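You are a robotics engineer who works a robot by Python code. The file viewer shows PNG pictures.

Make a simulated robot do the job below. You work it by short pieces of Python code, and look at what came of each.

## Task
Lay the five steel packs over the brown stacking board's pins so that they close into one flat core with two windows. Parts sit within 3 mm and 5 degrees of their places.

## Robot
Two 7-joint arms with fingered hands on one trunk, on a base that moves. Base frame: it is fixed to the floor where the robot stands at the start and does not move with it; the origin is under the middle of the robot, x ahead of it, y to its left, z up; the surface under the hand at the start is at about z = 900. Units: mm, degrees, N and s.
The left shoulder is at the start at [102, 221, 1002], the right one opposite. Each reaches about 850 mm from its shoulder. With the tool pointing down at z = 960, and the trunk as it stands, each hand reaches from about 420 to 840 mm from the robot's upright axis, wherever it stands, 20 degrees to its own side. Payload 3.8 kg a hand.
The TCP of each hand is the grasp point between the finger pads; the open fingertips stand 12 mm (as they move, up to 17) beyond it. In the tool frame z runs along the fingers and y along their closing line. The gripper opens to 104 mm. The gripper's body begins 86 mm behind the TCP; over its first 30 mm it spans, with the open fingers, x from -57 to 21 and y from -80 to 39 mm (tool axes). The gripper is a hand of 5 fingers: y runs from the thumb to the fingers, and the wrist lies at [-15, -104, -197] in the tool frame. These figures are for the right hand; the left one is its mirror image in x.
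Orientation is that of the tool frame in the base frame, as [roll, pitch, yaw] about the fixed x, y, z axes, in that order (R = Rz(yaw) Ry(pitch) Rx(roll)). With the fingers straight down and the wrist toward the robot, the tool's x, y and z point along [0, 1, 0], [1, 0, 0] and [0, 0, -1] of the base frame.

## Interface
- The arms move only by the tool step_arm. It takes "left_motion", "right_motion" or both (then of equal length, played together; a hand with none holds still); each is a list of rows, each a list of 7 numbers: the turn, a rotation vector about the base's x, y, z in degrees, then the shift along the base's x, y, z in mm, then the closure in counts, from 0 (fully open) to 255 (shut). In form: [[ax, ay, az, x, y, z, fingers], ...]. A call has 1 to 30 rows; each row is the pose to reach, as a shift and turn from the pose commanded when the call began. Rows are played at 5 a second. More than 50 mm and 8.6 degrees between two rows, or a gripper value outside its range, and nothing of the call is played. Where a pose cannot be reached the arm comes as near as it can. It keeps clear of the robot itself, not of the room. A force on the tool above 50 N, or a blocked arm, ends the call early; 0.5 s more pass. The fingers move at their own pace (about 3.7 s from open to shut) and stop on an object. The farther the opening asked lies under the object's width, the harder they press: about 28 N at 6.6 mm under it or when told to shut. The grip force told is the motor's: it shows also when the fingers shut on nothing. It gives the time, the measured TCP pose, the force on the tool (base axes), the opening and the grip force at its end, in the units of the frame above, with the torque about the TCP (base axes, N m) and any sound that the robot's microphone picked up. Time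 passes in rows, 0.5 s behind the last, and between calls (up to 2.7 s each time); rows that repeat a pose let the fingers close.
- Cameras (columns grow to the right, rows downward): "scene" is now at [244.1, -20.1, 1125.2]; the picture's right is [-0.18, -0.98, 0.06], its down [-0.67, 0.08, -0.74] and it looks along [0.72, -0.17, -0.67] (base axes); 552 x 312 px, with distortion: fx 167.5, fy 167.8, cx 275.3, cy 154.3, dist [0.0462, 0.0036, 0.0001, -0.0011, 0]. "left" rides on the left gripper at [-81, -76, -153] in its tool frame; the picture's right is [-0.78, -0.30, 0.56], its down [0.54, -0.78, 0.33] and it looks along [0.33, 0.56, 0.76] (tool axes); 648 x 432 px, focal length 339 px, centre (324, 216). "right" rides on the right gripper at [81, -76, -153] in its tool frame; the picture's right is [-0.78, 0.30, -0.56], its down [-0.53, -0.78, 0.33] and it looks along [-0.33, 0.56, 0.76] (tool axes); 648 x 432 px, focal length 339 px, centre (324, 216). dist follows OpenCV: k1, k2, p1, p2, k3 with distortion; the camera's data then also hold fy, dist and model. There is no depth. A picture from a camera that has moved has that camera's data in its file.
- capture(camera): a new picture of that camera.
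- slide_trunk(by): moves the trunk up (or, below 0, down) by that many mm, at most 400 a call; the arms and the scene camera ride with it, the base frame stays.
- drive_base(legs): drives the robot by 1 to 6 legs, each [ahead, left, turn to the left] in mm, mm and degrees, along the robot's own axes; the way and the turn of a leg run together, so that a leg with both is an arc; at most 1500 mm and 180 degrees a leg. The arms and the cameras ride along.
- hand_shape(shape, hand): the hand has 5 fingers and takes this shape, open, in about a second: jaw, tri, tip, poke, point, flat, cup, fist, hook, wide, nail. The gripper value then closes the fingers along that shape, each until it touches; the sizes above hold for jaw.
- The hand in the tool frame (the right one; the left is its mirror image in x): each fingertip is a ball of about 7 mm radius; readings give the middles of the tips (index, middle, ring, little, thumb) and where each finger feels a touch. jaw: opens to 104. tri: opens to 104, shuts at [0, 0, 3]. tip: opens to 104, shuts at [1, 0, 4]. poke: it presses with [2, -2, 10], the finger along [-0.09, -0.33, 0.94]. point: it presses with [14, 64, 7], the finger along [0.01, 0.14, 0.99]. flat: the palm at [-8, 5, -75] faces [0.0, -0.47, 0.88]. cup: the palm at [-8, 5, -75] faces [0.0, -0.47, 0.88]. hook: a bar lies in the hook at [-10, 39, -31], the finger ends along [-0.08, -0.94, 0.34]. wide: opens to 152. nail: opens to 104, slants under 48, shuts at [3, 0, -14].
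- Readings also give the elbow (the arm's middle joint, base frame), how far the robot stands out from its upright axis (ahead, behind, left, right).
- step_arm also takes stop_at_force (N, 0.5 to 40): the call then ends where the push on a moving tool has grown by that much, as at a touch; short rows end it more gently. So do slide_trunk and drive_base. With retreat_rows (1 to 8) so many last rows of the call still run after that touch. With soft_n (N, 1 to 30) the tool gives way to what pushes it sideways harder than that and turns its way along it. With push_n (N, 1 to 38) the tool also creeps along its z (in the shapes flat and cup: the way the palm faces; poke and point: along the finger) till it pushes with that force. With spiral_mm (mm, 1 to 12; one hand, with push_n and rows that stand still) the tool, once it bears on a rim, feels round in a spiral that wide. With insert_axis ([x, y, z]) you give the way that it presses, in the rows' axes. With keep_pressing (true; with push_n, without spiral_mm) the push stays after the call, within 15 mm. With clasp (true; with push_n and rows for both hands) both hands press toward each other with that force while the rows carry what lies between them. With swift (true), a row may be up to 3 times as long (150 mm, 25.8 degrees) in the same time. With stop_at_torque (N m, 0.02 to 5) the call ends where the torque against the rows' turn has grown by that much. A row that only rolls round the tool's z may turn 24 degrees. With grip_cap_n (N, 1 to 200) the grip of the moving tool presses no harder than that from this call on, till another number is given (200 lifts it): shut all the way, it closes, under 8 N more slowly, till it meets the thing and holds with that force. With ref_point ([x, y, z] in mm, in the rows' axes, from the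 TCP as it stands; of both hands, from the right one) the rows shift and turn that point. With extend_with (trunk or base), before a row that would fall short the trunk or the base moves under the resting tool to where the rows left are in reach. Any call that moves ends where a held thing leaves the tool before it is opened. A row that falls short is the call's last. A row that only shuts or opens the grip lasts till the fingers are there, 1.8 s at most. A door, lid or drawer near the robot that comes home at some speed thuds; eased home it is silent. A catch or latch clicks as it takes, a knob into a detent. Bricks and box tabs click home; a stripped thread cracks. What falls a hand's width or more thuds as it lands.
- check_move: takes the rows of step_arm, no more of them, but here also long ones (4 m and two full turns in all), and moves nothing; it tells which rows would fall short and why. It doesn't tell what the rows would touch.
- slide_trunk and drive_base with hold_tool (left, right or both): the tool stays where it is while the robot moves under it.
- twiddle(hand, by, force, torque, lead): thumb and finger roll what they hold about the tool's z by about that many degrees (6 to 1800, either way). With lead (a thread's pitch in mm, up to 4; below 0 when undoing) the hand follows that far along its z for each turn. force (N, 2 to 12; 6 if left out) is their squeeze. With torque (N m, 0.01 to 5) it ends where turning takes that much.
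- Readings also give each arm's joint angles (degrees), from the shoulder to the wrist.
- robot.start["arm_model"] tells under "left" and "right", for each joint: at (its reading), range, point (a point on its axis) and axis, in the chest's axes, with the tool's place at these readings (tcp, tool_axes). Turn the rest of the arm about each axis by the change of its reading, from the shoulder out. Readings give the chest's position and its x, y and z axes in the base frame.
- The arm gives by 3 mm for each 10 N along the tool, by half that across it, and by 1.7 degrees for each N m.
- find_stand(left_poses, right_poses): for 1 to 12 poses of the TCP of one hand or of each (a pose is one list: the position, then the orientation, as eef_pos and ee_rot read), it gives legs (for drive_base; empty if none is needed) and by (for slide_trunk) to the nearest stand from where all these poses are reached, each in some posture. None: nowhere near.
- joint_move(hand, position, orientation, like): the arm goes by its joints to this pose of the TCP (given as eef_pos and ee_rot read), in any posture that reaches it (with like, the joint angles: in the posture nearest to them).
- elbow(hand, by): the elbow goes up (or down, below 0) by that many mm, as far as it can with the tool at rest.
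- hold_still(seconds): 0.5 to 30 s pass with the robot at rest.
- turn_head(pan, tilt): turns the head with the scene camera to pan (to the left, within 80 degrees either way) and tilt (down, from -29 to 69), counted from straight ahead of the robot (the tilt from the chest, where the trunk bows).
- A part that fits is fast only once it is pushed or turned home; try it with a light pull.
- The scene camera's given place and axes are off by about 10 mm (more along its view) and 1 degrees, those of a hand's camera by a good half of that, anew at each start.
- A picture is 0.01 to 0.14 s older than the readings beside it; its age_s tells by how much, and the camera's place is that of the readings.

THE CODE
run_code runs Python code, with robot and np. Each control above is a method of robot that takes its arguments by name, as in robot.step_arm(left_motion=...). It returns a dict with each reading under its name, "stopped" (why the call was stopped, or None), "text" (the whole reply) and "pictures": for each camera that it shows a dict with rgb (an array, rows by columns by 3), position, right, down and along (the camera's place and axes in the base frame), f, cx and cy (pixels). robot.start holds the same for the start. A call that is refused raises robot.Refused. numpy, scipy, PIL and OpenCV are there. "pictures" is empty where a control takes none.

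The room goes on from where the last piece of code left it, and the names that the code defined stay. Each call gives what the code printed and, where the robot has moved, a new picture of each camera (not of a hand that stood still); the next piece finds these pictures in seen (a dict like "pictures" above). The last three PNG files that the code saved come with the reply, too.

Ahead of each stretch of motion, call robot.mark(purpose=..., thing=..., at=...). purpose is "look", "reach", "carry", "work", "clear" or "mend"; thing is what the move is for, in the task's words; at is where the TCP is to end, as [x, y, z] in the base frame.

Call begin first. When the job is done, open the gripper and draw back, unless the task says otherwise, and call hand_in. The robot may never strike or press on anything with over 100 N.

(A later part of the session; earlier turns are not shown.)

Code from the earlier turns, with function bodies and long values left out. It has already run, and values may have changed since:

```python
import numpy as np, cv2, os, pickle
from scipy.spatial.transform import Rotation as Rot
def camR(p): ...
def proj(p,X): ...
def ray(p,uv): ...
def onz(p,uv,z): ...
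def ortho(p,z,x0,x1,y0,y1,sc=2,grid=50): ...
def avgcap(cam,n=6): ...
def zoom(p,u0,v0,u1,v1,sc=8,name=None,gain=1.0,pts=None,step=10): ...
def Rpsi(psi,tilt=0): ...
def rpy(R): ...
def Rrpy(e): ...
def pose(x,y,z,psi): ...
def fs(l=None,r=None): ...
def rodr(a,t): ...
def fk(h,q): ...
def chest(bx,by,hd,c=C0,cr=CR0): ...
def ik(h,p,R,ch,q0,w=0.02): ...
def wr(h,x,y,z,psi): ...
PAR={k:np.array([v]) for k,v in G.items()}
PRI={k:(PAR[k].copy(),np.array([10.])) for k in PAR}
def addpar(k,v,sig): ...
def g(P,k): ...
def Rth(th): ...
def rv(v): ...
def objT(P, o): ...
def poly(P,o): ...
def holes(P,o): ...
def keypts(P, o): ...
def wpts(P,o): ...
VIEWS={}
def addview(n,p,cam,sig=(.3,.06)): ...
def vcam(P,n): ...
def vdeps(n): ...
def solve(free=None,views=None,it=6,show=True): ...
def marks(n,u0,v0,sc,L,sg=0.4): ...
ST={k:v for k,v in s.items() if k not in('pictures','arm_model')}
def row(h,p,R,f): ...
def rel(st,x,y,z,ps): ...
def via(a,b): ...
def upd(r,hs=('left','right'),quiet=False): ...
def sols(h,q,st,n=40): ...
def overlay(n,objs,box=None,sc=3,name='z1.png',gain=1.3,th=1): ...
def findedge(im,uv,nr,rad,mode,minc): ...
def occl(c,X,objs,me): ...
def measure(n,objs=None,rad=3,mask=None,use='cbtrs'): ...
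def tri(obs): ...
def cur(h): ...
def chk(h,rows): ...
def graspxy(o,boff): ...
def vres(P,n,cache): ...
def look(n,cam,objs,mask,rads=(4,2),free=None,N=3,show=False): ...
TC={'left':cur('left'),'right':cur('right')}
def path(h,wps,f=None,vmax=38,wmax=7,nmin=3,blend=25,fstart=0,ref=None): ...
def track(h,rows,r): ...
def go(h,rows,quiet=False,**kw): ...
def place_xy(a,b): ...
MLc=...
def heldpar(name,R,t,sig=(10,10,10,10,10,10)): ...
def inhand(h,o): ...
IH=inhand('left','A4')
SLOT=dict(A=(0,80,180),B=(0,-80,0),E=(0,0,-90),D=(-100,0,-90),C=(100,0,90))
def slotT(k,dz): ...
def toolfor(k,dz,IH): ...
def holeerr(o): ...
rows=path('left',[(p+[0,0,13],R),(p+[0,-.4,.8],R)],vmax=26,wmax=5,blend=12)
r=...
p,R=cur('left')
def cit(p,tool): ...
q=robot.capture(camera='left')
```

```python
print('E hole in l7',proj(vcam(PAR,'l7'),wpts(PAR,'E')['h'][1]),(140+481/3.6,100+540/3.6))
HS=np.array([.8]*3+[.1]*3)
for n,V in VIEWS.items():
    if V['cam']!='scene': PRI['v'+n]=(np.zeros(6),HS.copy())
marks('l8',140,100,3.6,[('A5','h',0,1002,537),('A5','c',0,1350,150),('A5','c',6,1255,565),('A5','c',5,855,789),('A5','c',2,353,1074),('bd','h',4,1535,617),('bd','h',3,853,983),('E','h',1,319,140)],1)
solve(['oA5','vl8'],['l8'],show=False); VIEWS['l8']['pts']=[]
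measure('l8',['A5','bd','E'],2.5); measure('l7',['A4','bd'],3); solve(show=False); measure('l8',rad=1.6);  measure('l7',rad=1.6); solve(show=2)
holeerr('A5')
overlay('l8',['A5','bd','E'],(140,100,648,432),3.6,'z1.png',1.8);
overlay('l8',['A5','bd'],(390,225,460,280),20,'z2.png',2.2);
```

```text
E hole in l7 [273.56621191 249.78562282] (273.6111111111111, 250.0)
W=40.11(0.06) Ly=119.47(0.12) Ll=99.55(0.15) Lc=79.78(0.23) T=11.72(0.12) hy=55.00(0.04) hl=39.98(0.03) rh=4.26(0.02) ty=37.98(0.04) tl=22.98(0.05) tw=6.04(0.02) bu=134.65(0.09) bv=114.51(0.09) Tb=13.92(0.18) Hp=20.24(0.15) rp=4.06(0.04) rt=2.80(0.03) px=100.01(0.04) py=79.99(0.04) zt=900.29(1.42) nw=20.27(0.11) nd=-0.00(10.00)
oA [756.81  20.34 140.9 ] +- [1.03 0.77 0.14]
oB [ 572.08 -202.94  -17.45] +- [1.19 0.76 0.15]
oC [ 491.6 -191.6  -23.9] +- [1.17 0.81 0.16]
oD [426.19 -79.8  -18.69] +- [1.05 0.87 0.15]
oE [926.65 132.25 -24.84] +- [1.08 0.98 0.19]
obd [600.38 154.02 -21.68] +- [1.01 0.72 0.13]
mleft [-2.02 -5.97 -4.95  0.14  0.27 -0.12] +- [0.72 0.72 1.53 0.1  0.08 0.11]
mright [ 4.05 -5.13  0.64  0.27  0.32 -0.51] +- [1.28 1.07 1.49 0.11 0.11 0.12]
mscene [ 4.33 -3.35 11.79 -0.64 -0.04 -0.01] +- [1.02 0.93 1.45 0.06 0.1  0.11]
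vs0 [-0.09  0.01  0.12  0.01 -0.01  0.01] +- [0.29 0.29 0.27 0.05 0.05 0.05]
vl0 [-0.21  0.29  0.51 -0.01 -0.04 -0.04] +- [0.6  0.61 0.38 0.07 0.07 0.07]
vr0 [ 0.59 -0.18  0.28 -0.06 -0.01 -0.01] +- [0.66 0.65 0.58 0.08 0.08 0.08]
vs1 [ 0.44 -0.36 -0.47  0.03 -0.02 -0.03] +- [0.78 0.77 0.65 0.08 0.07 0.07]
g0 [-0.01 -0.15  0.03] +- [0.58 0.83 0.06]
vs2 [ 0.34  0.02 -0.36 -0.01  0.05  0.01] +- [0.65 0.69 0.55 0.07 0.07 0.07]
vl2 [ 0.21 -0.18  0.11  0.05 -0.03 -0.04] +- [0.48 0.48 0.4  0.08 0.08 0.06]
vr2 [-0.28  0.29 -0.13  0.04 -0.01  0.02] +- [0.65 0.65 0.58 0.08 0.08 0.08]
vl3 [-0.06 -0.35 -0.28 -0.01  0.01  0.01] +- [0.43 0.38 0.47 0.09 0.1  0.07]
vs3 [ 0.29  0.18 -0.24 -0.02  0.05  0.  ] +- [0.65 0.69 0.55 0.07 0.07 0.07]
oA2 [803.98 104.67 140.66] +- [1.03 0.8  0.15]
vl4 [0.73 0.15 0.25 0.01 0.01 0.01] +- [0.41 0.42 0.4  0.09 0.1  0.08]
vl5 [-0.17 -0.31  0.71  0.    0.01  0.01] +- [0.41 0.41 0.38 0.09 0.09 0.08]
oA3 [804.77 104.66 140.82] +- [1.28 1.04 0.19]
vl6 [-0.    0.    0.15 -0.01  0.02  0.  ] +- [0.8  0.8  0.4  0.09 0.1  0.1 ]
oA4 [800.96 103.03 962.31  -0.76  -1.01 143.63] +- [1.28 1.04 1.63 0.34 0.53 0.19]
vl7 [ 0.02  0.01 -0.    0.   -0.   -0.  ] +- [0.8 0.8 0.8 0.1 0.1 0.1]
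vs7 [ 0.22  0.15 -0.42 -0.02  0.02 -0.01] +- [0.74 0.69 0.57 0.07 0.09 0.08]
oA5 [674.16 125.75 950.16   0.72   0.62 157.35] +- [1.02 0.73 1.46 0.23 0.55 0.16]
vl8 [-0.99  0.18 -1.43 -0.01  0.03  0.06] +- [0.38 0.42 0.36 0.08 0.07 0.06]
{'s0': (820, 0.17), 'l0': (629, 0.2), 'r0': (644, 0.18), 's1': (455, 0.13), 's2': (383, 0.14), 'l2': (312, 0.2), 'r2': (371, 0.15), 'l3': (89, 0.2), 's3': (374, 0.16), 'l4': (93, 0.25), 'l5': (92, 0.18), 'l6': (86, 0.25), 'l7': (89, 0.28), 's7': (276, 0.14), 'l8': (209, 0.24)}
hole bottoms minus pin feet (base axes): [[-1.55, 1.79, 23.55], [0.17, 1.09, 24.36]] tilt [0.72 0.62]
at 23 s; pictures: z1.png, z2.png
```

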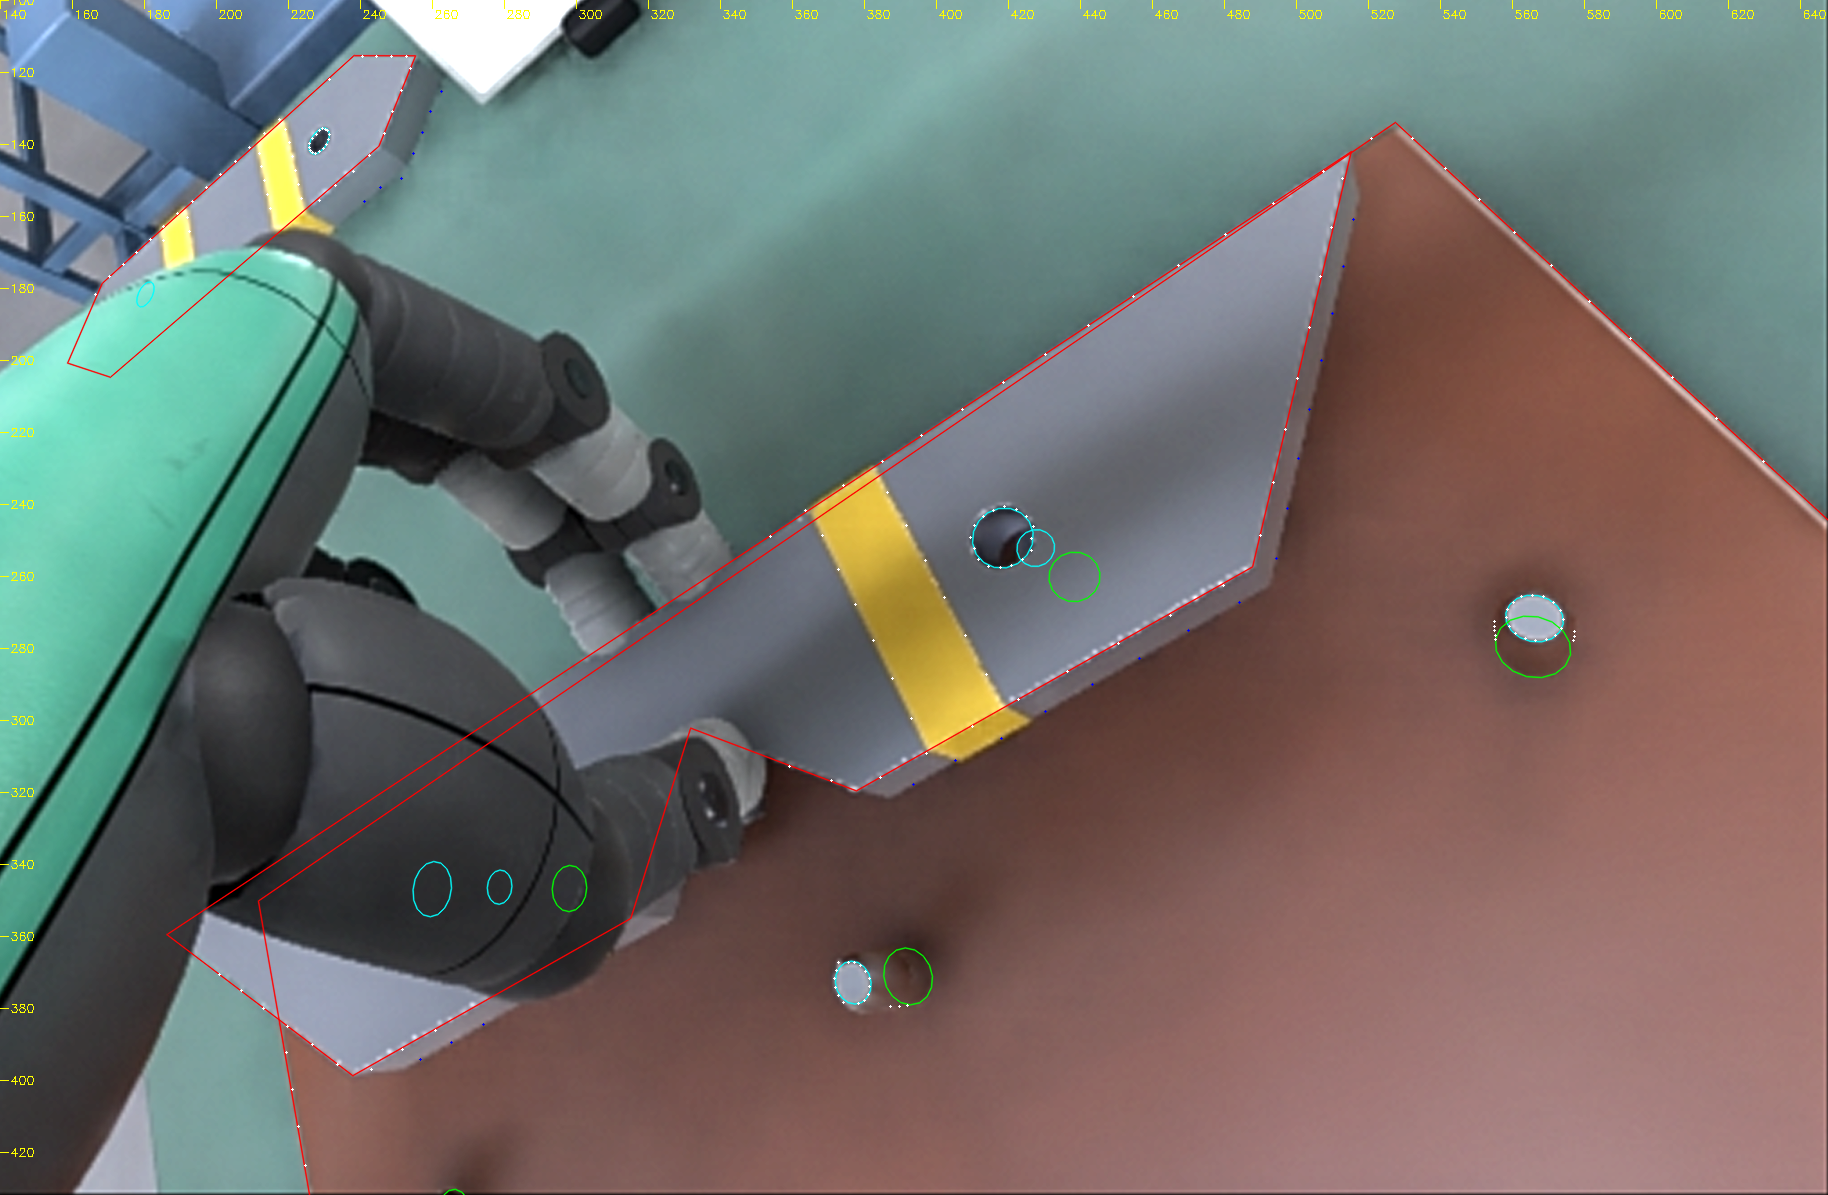

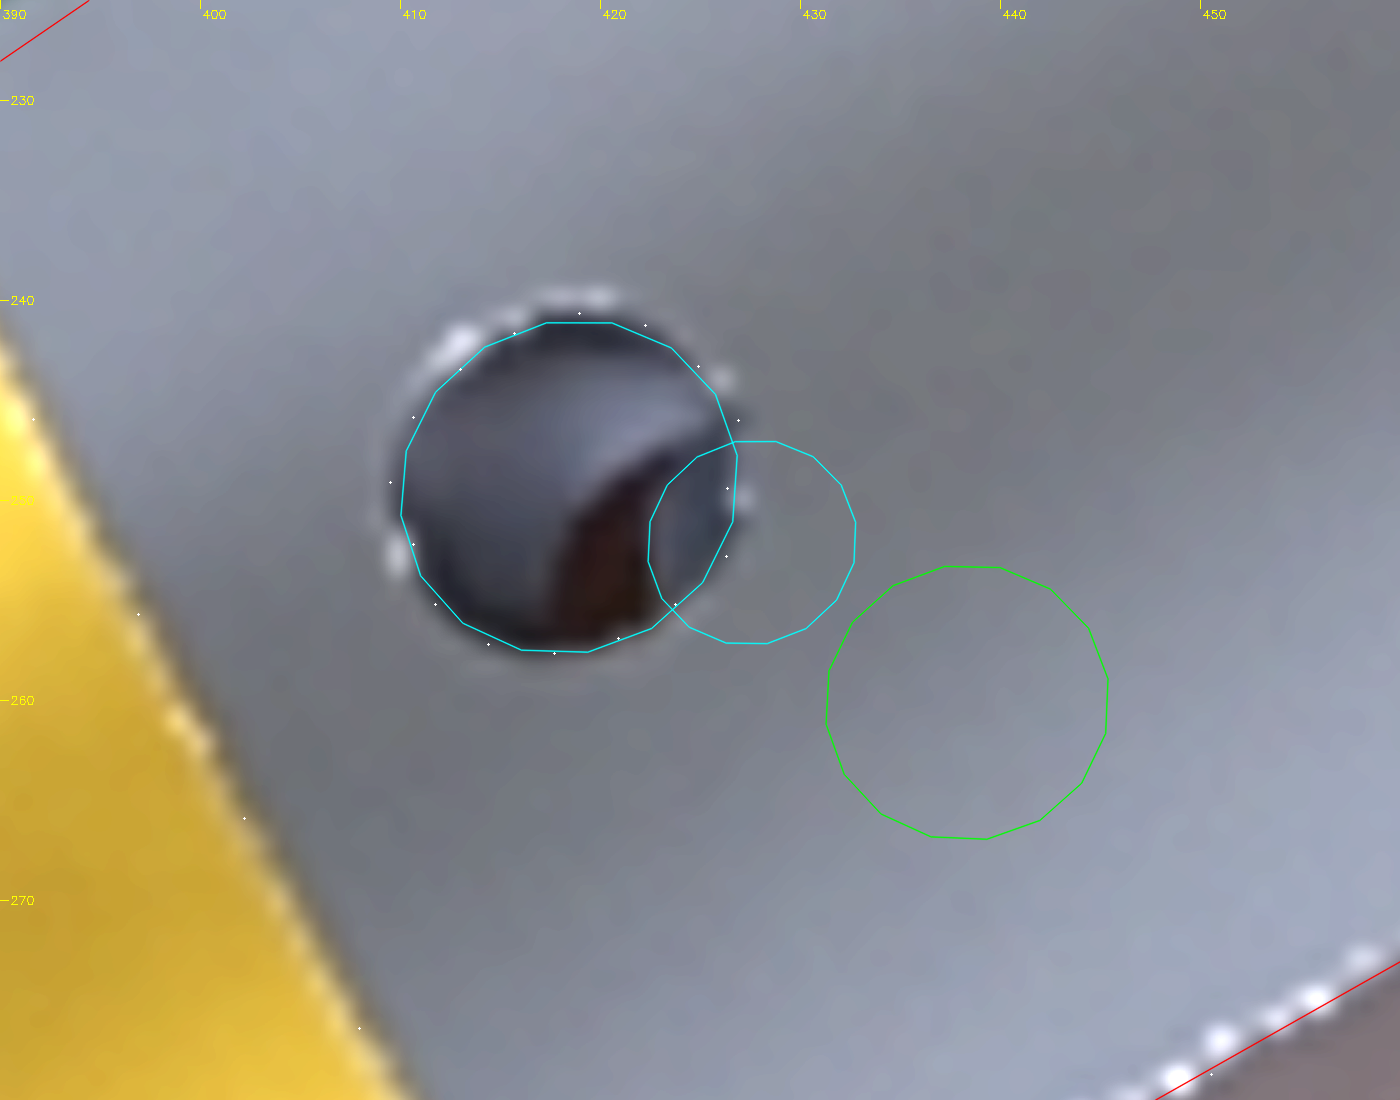

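```python
def corr(h,o,dz,ktilt=.6):
    R,t=objT(PAR,o); R1,t1=slotT(o[0],dz); w=np.degrees(Rot.from_matrix(R1@R.T).as_rotvec()); w[:2]*=ktilt
    p=cur(h)[0]; b=t+R@[0,0,-12]; b1=t1+[0,0,-12]
    return w,b1-(rv(w)@(b-p)+p)
def relook(n,h,o,n0,o0,others,mask,rads=(5,3,1.8)):
    look(n,h,[o]+others,mask,()); PRI['v'+n]=(np.zeros(6),HS*1.3)
    c0=vcam(PAR,n0); c1=vcam(PAR,n); R,t=objT(PAR,o0); D=camR(c1)@camR(c0).T
    heldpar(o,D@R,D@(t-c0['position'])+c1['position'])
    for rad in rads: measure(n,rad=rad); solve(['o'+o,'v'+n],[n],show=False)
    res=vres(PAR,n,{}); print(n,PAR['o'+o].round(2),'view',PAR['v'+n].round(2),len(res),np.median(np.abs(res)).round(2))
    return holeerr(o)
w,d=corr('left','A5',21.7); print(w,d)
r=go('left',[[*(w*k),*(d*k),255] for k in(.6,1)])
relook('l9','left','A6','l8','A5',['bd','E'],MLc)
overlay('l9',['A6','bd'],(340,200,600,400),6,'z2.png',2.);
```

```text
[-0.42987442 -0.37643663  0.96463772] [ 0.64484112 -1.20145935 -2.18012659]
t 24.0 stopped: None
left eef_pos=[684.8, 122.0, 947.4] ee_rot=[-179.0, 0.5, 66.5] contact_force=[1.1, 0.8, -6.7] ft_torque=[0.01, -0.03, 0.01] gripper_width=16.2 grip_force=27.8 fingertips=[[-9.0, 16.2, 4.1], [8.5, 15.7, 2.8], [25.0, -4.6, -65.9], [37.5, -6.4, -70.9], [-1.6, -14.5, 1.9]] joint angles=[74.2, 47.4, -75.2, 115.7, 44.2, -80.0, 67.1] elbow=[563.5, 502.8, 1120.9]
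left_touch: [[-9.2, 12.3, 4.1], [8.2, 10.9, 2.8], -, -, [-0.9, -12.2, 1.7]] | left joints allow a turn about the tool's z of: [210.0, -120.0] | trunk travel left (down, up): [-270.0, 186.0] | robot x, y, heading: [175.6, 217.6, -23.4] | stands out: [561.0, 383.0, 486.0, 523.0] | chest position: [174.3, 218.0, 1199.1] | chest axes: [[0.9149, -0.3931, -0.0923], [0.3947, 0.9188, -0.0002], [0.0849, -0.0363, 0.9957]] | head pan, tilt: [8.1, 42.1]
left meas-cmd [-0.09 -0.43 -0.68] [-0.08  0.09 -0.01]
l9 [675.14 124.22 948.19  -0.41   0.34 158.49] view [-0.38  1.38  0.8  -0.06  0.01  0.02] 210 0.31
hole bottoms minus pin feet (base axes): [[0.51, -0.38, 22.47], [0.19, -0.26, 21.49]] tilt [-0.41  0.34]
at 24 s; pictures: scene, z2.png
```

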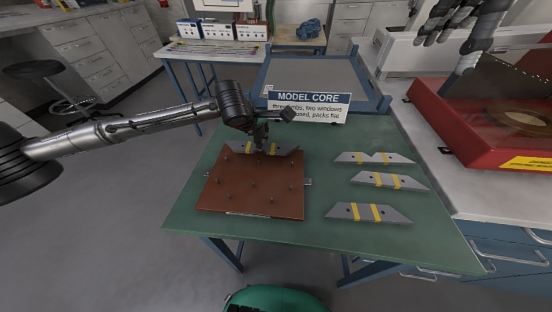

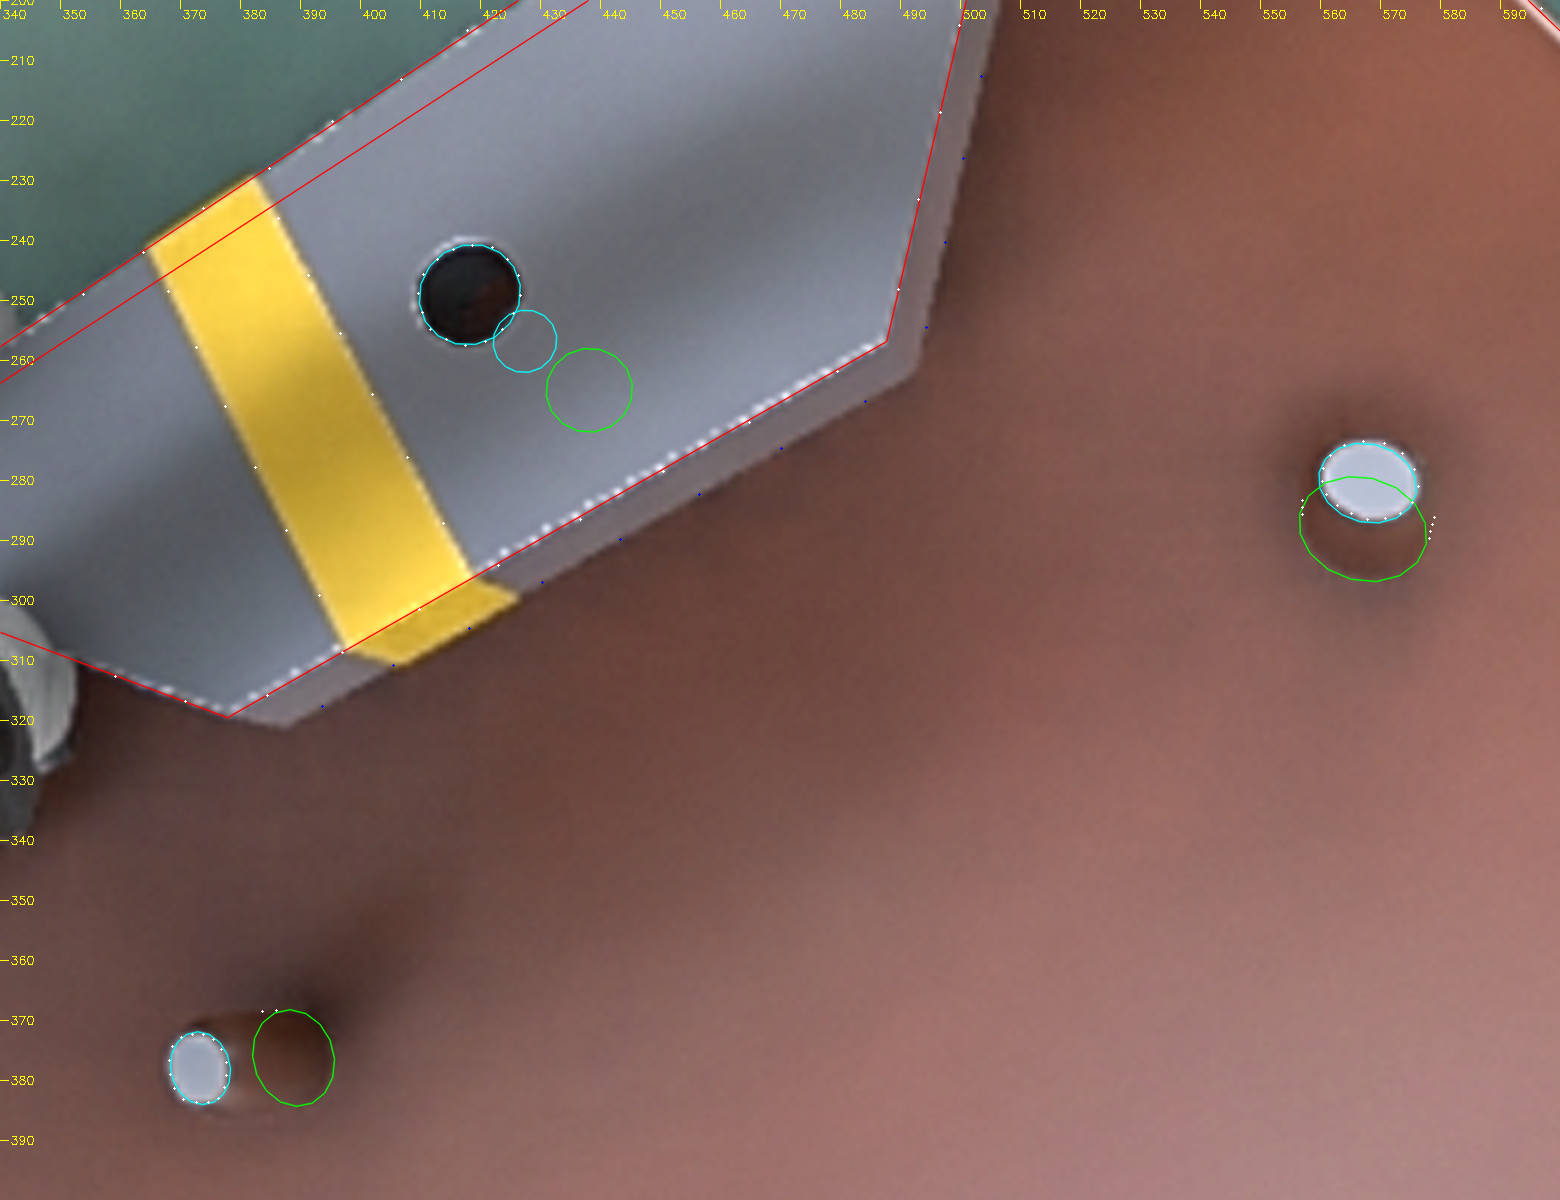

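```python
def lower(h,o,extra=1.8,force=8):
    w,d=corr(h,o,21,.4); D=-(d[2]-21)+extra
    rows=[[*w,d[0],d[1],min(d[2],0),255]]; z=min(d[2],0)
    st=np.array([2,2.5,3.5,4,4,3.5,2,1.3]); st*=(D+z)/st.sum()
    for a in np.cumsum(st): rows.append([*w,d[0],d[1],z-a,255])
    return go(h,np.round(rows,3).tolist(),stop_at_force=force)
r=lower('left','A6')
relook('l10','left','A7p','l9','A6',['bd','E'],MLc)
overlay('l10',['A7p','bd'],(140,100,648,432),3.6,'z1.png',1.8);
```

```text
t 26.0 stopped: None
left eef_pos=[683.9, 121.4, 926.4] ee_rot=[-179.1, 0.4, 66.4] contact_force=[0.8, -1.5, -0.7] ft_torque=[-0.09, -0.06, 0.01] gripper_width=16.2 grip_force=27.9 fingertips=[[-9.0, 16.2, 4.1], [8.5, 15.7, 2.8], [25.0, -4.6, -65.9], [37.5, -6.4, -70.9], [-1.6, -14.5, 1.9]] joint angles=[71.9, 47.5, -76.3, 115.2, 41.3, -77.9, 67.8] elbow=[561.3, 504.4, 1114.8]
left_touch: [[-8.8, 12.7, 5.3], [8.3, 10.4, 3.6], -, -, [-0.9, -11.4, 1.9]] | left joints allow a turn about the tool's z of: [210.0, -120.0] | trunk travel left (down, up): [-270.0, 186.0] | robot x, y, heading: [175.6, 217.6, -23.5] | stands out: [560.0, 383.0, 485.0, 523.0] | chest position: [172.5, 218.0, 1198.7] | chest axes: [[0.9149, -0.3931, -0.0918], [0.3948, 0.9188, 0.0002], [0.0842, -0.0364, 0.9958]] | head pan, tilt: [8.1, 42.1]
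left meas-cmd [-0.61 -1.29  2.09] [-0.2   0.1   0.07]
l10 [674.71 124.81 926.97  -0.02  -0.44 158.3 ] view [ 0.46  0.01  0.25  0.   -0.06  0.06] 253 0.22
hole bottoms minus pin feet (base axes): [[0.07, 0.36, 0.62], [0.1, 0.34, 0.9]] tilt [-0.02 -0.44]
at 26 s; pictures: scene, left, z1.png
```

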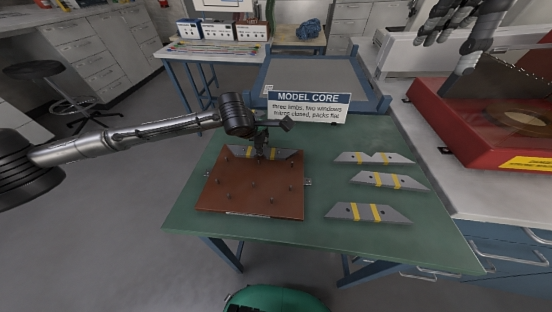

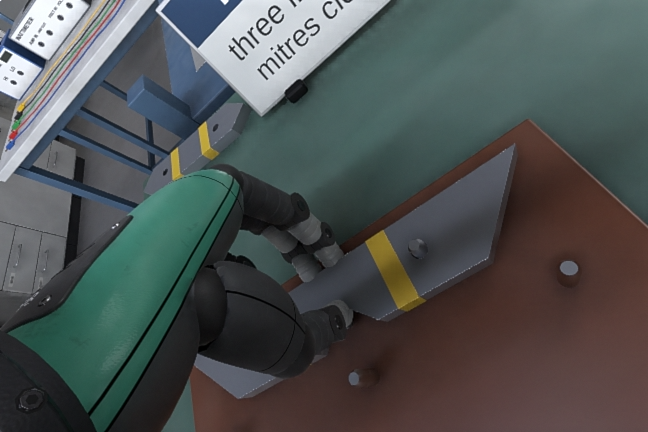

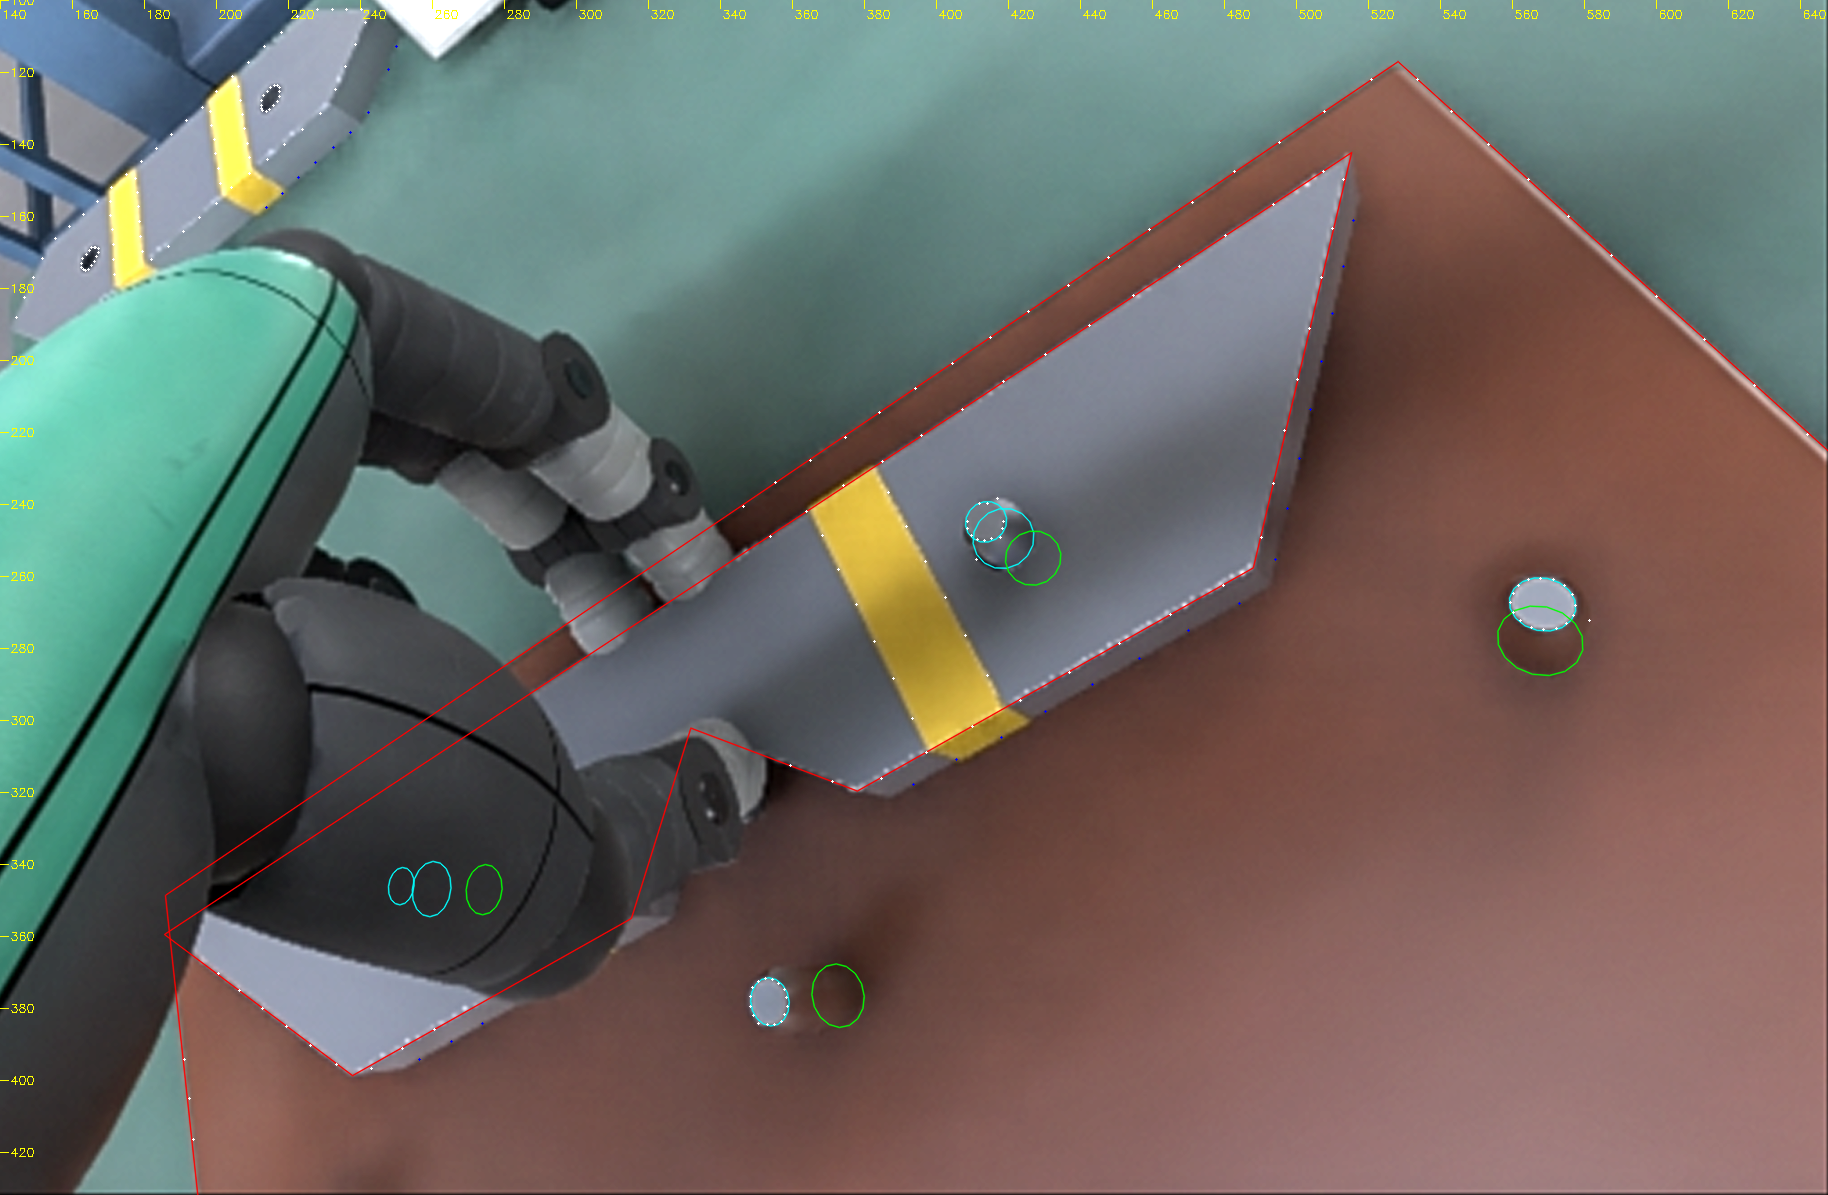

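```python
robot.mark(purpose='clear',thing='far yoke pack',at=(TC['left'][0]+[0,0,45]).tolist())
r=go('left',[[0,0,0,0,0,0,176]])
gE=graspxy('E',0); psE=PAR['oE'][2]; p,R=TC['left']
rows=path('left',[(p+[0,0,48],R),([*gE,965],Rpsi(psE)),([*gE,935],Rpsi(psE))],f=108,blend=22,fstart=.3)
if chk('left',rows):
    robot.mark(purpose='reach',thing='centre limb pack',at=[*gE,935])
    r=go('left',rows)
addpar('oAp',[*slotT('A',0)[1][:2],PAR['obd'][2]+180],[5,5,5])
look('s11','scene',['bd','B','C','D','Ap'],[],(2,),['vs11','oAp']); print(PAR['oAp'],PRI['oAp'][0])
overlay('s11',['bd','B','C','D','Ap','E'],(180,90,450,240),7,'z1.png',1.5);
```

```text
t 29.1 stopped: None
left eef_pos=[684.3, 121.3, 926.6] ee_rot=[-179.2, 0.3, 66.5] contact_force=[0.7, 0.0, 2.1] ft_torque=[-0.06, -0.05, 0.02] gripper_width=34.2 grip_force=0.0 fingertips=[[-8.3, 26.8, 4.1], [9.2, 22.8, 3.8], [25.2, -7.7, -54.9], [35.7, -7.7, -61.7], [-0.6, -23.6, 2.8]] joint angles=[71.9, 47.4, -76.2, 115.2, 41.2, -78.0, 67.9] elbow=[561.3, 504.4, 1114.8]
left_mean force: [0.09, -0.07, 0.27] | left_touch: [[-13.1, 27.2, 11.8], -, -, -, -] | right_mean force: [0.16, -0.08, -0.02] | left joints allow a turn about the tool's z of: [210.0, -120.0] | trunk travel left (down, up): [-271.0, 185.0] | robot x, y, heading: [175.6, 217.6, -23.4] | stands out: [566.0, 383.0, 485.0, 523.0] | chest position: [172.5, 218.3, 1198.6] | chest axes: [[0.915, -0.393, -0.0917], [0.3947, 0.9188, -0.0001], [0.0842, -0.0361, 0.9958]] | head pan, tilt: [8.1, 42.1]
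left meas-cmd [-0.21 -1.39  2.29] [-0.15 -0.03  0.17]
12 rows: every row is in reach
t 32.0 stopped: None
left eef_pos=[927.8, 131.4, 932.5] ee_rot=[-179.7, -0.1, 65.2] contact_force=[-0.4, 0.1, -0.1] ft_torque=[0.01, 0.04, 0.0] gripper_width=58.7 grip_force=0.1 fingertips=[[-9.4, 36.6, 4.1], [8.9, 36.9, 4.3], [25.2, -7.7, -54.9], [35.7, -7.7, -61.7], [0.1, -37.5, 3.5]] joint angles=[80.2, 26.2, -69.9, 49.3, 57.4, -56.7, 23.2] elbow=[582.0, 395.7, 1134.4]
left joints allow a turn about the tool's z of: [30.0, -50.0] | trunk travel left (down, up): [-271.0, 185.0] | robot x, y, heading: [175.6, 217.6, -23.4] | stands out: [794.0, 383.0, 397.0, 523.0] | chest position: [172.5, 218.2, 1198.5] | chest axes: [[0.9149, -0.3931, -0.0918], [0.3947, 0.9188, 0.0], [0.0843, -0.0363, 0.9958]] | head pan, tilt: [8.1, 42.1]
left meas-cmd [ 1.15 -0.85 -2.5 ] [0.22 0.23 0.04]
[676.56245701 124.14877466 157.64909249] [674.7184414  124.46131297 158.31801494]
at 32 s; pictures: scene, left, z1.png
```

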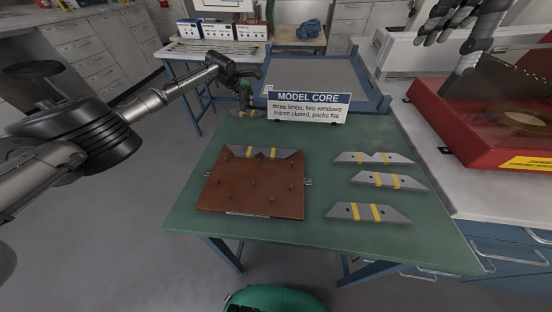

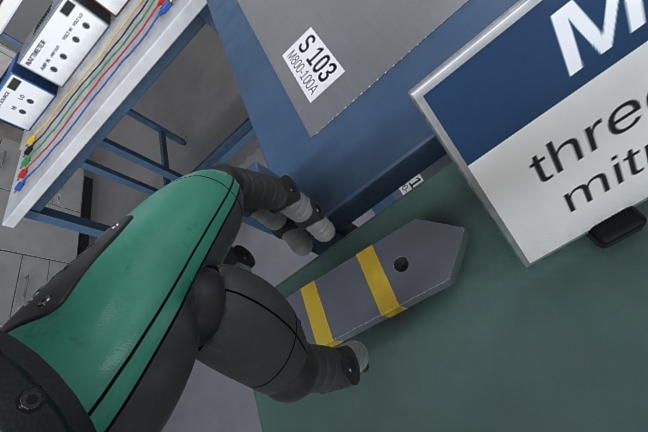

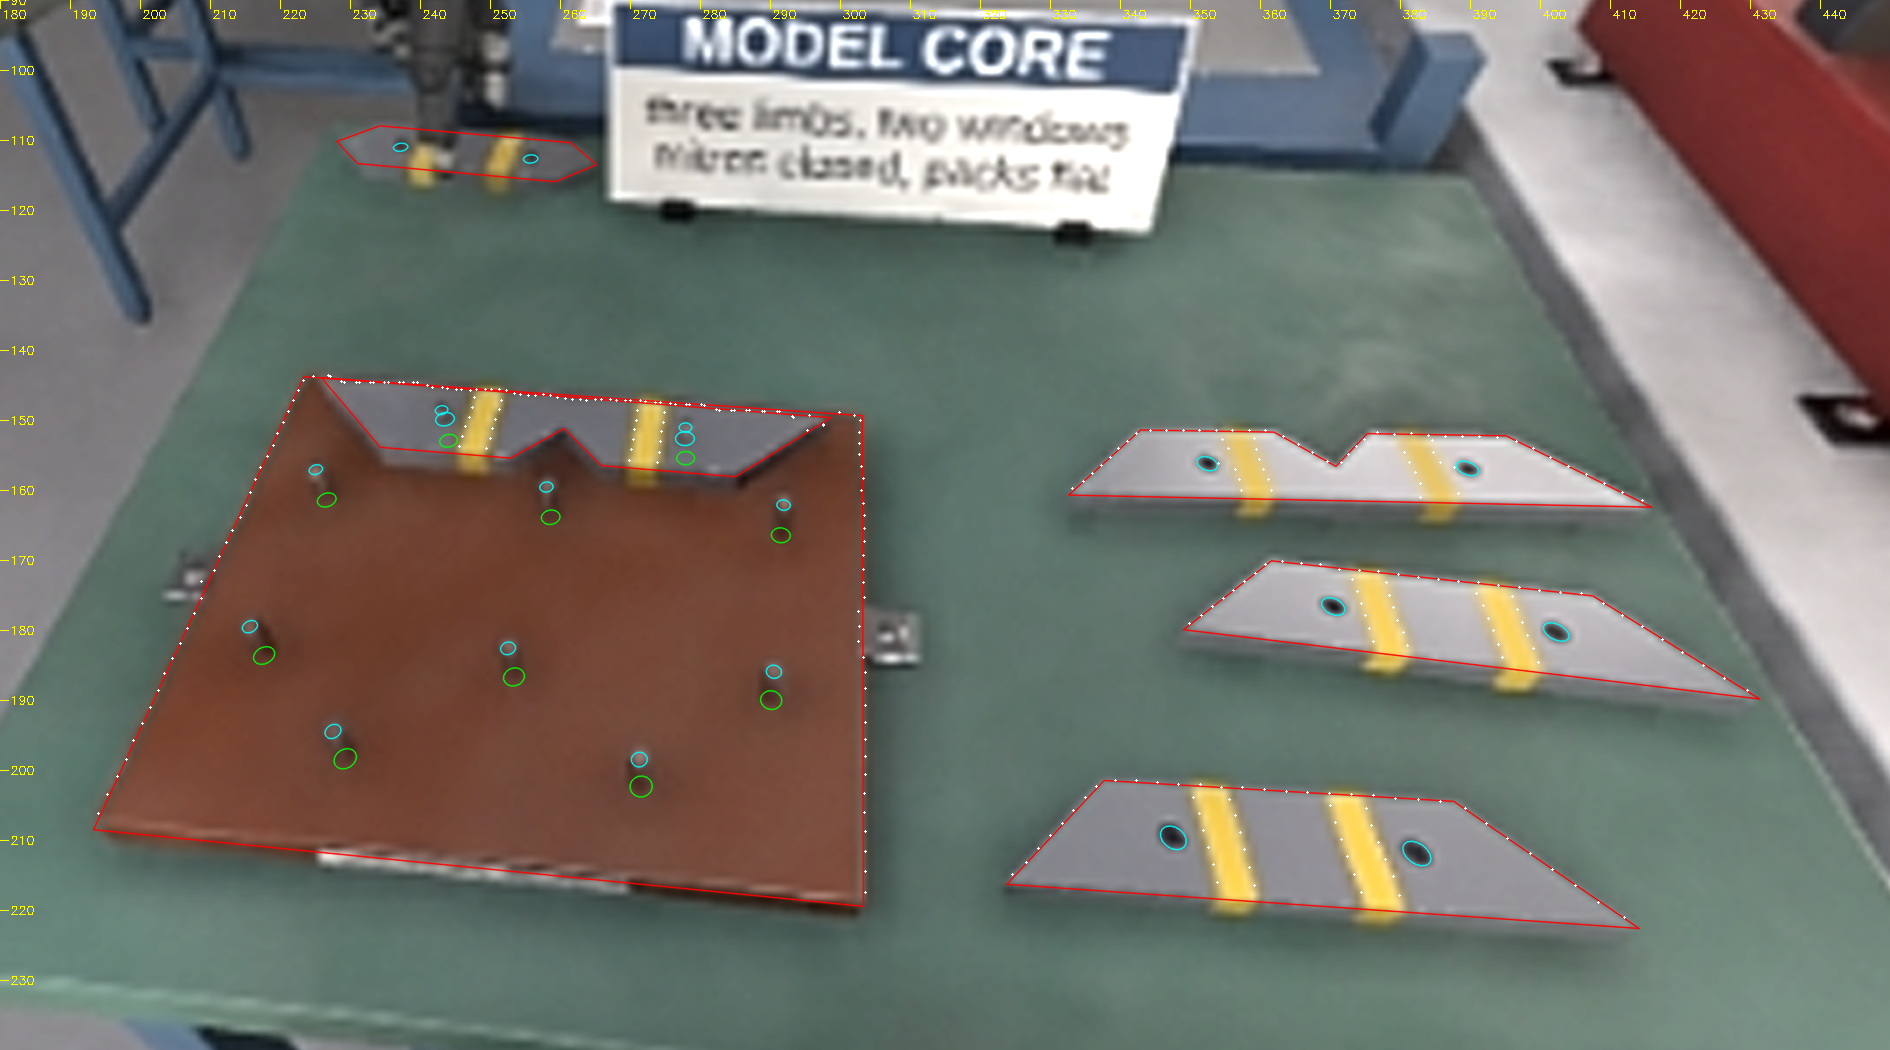

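```python
PAR['oAp']=PRI['oAp'][0].copy(); VIEWS['s11']['edges']={}
CH=(np.array(ST['chest position']),np.array(ST['chest axes']).T)
q0=np.array(ST['right_joint angles'])
a,b,_=fk('right',q0); print(CH[1]@a+CH[0],ST['right_eef_pos'])
gB=graspxy('B',-4); psB=PAR['oB'][2]
for z in(1000,1040):
  for seed in([85,62,-90,110,55,-65,60],[100,62,-90,110,60,-60,55]):
    q1,e,pts=ik('right',[*gB,z],Rpsi(psB),CH,np.array(seed,float)); print(z,q1.round(),e.round(2),pts[3].round())
for t in np.linspace(0,1,11):
    a,b,pts=fk('right',q0+(q1-q0)*t); P=CH[1]@a+CH[0]; print(round(t,1),P.round(),'cam',(P+CH[1]@b@[81,-76,-153]).round(),'wrist',(CH[1]@pts[5]+CH[0]).round(),'elbow',(CH[1]@pts[3]+CH[0]).round())
print('machine cover corner',tri([('s0',(415,69)),('s2',(437,93))]),'red corner',tri([('s0',(470,111)),('s2',(492,143))]),tri([('s0',(398,56)),('s2',(415,76))]))
zoom(VIEWS['s11']['p'],380,0,552,200,5,'z1.png',1.6);
```

```text
[ 525.04063075 -135.85359468 1218.21386642] [526.3, -135.9, 1219.2]
1000 [ 91.  66. -85. 114.  63. -65.  47.] 0.0 [ 153. -292. 1187.]
1000 [ 98.  66. -93. 114.  64. -63.  48.] 0.0 [ 153. -292. 1201.]
1040 [ 95.  66. -82. 113.  67. -69.  45.] 0.0 [ 155. -292. 1197.]
1040 [102.  66. -90. 113.  69. -67.  46.] 0.0 [ 154. -292. 1211.]
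0.0 [ 525. -136. 1218.] cam [ 487.  -31. 1371.] wrist [ 423. -108. 1415.] elbow [ 174. -276. 1281.]
0.1 [ 540.  -49. 1217.] cam [ 501.  -33. 1401.] wrist [ 431. -117. 1400.] elbow [ 173. -279. 1274.]
0.2 [ 549.   18. 1253.] cam [ 519.  -63. 1421.] wrist [ 438. -126. 1383.] elbow [ 172. -281. 1266.]
0.3 [ 565.   45. 1312.] cam [ 541. -112. 1414.] wrist [ 445. -135. 1366.] elbow [ 171. -283. 1259.]
0.4 [ 595.   27. 1366.] cam [ 556. -158. 1372.] wrist [ 450. -143. 1349.] elbow [ 169. -285. 1251.]
0.5 [ 633.  -28. 1389.] cam [ 557. -182. 1308.] wrist [ 455. -151. 1331.] elbow [ 167. -286. 1244.]
0.6 [ 668. -100. 1366.] cam [ 543. -176. 1246.] wrist [ 459. -158. 1313.] elbow [ 165. -288. 1237.]
0.7 [ 685. -166. 1301.] cam [ 523. -149. 1205.] wrist [ 461. -165. 1294.] elbow [ 163. -289. 1230.]
0.8 [ 674. -208. 1210.] cam [ 509. -118. 1192.] wrist [ 463. -172. 1275.] elbow [ 160. -290. 1224.]
0.9 [ 633. -218. 1115.] cam [ 509. -100. 1194.] wrist [ 464. -179. 1256.] elbow [ 157. -291. 1217.]
1.0 [ 568. -202. 1040.] cam [ 520. -102. 1193.] wrist [ 464. -185. 1237.] elbow [ 154. -292. 1211.]
machine cover corner (array([ 745.4, -570.7,  968.1]), [np.float64(0.1), np.float64(0.1)]) red corner (array([ 496.9, -479.6,  963.8]), [np.float64(0.7), np.float64(0.6)]) (array([ 894.5, -623.3,  966.2]), [np.float64(1.5), np.float64(1.4)])
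at 32 s; pictures: z1.png
```

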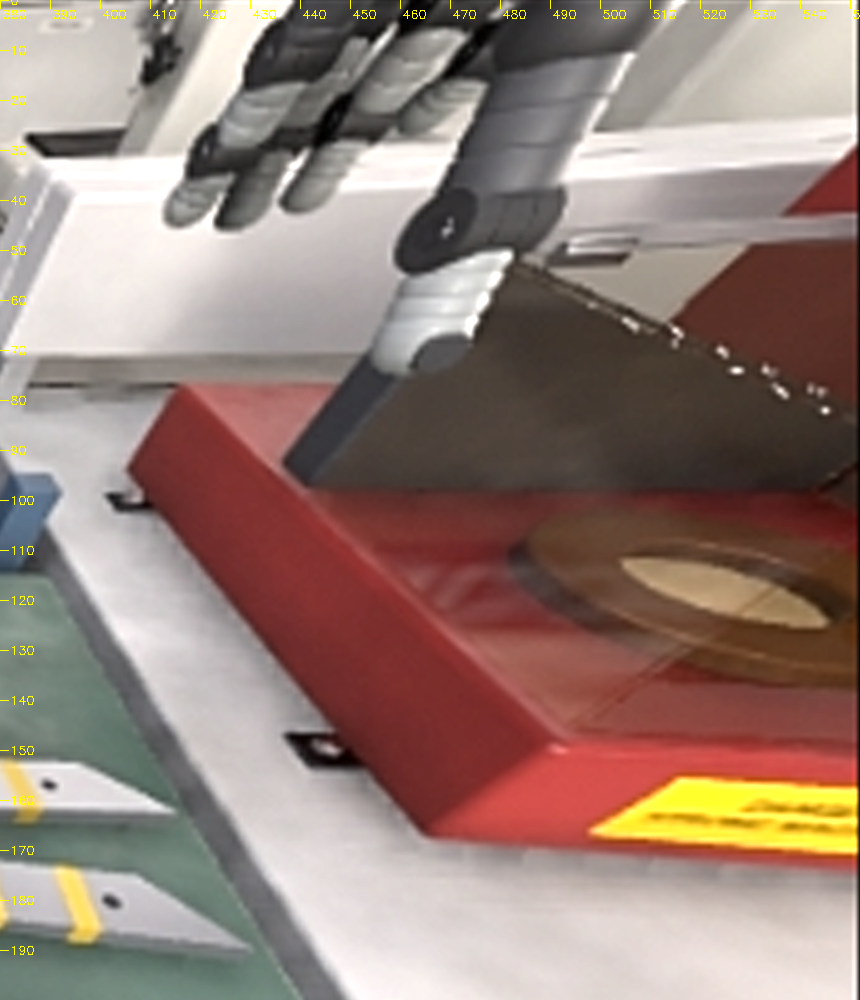

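```python
robot.mark(purpose='reach',thing='near yoke pack',at=[*gB,913])
upd(robot.hand_shape(shape='tri',hand='right'),('right',))
q1,e,pts=ik('right',[*gB,985],Rpsi(psB),CH,np.array([88,62,-90,110,58,-62,55.]))
try:
    r=robot.joint_move(hand='right',position=[*map(float,gB),985.],orientation=[180.,0.,float(90+psB)],like=q1.round(1).tolist()); upd(r,('right',))
    TC['right']=(np.array([*gB,985]),Rpsi(psB))
except robot.Refused as e: print('refused',e)
```

```text
t 32.9 stopped: None
right eef_pos=[526.2, -135.9, 1219.2] ee_rot=[180.0, 0.0, 66.7] contact_force=[-0.4, -0.1, -0.9] ft_torque=[0.0, 0.01, -0.01] gripper_width=101.9 grip_force=0.1 fingertips=[[8.5, 57.7, 3.4], [-8.2, 59.6, 3.7], [-24.6, -8.0, -49.9], [-35.6, -9.5, -54.6], [1.0, -58.9, 1.9]] joint angles=[122.7, 58.2, -81.9, 113.9, -94.6, 92.0, -124.7] elbow=[175.4, -277.1, 1283.3]
trunk travel left (down, up): [-271.0, 185.0] | robot x, y, heading: [175.6, 217.6, -23.4] | stands out: [794.0, 383.0, 397.0, 523.0] | chest position: [172.5, 218.2, 1198.5] | chest axes: [[0.9149, -0.3931, -0.0918], [0.3947, 0.9188, 0.0], [0.0843, -0.0362, 0.9958]] | head pan, tilt: [8.1, 42.1]
t 37.2 stopped: None
right eef_pos=[567.3, -201.3, 983.9] ee_rot=[-180.0, -0.1, 72.4] contact_force=[-0.8, -0.1, -0.3] ft_torque=[-0.02, -0.01, -0.02] gripper_width=102.2 grip_force=0.1 fingertips=[[8.5, 57.7, 3.4], [-8.2, 59.6, 3.7], [-24.5, -6.7, -55.6], [-36.7, -7.5, -61.8], [-0.1, -60.3, 2.7]] joint angles=[85.7, 66.3, -81.8, 114.1, 60.0, -64.3, 47.6] elbow=[154.9, -292.5, 1181.2]
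trunk travel left (down, up): [-271.0, 185.0] | robot x, y, heading: [175.6, 217.6, -23.4] | stands out: [794.0, 383.0, 396.0, 546.0] | chest position: [173.9, 218.0, 1200.2] | chest axes: [[0.915, -0.3931, -0.0906], [0.3947, 0.9188, 0.0], [0.0833, -0.0358, 0.9959]] | head pan, tilt: [8.1, 42.1]
at 37 s; pictures: scene, right
```

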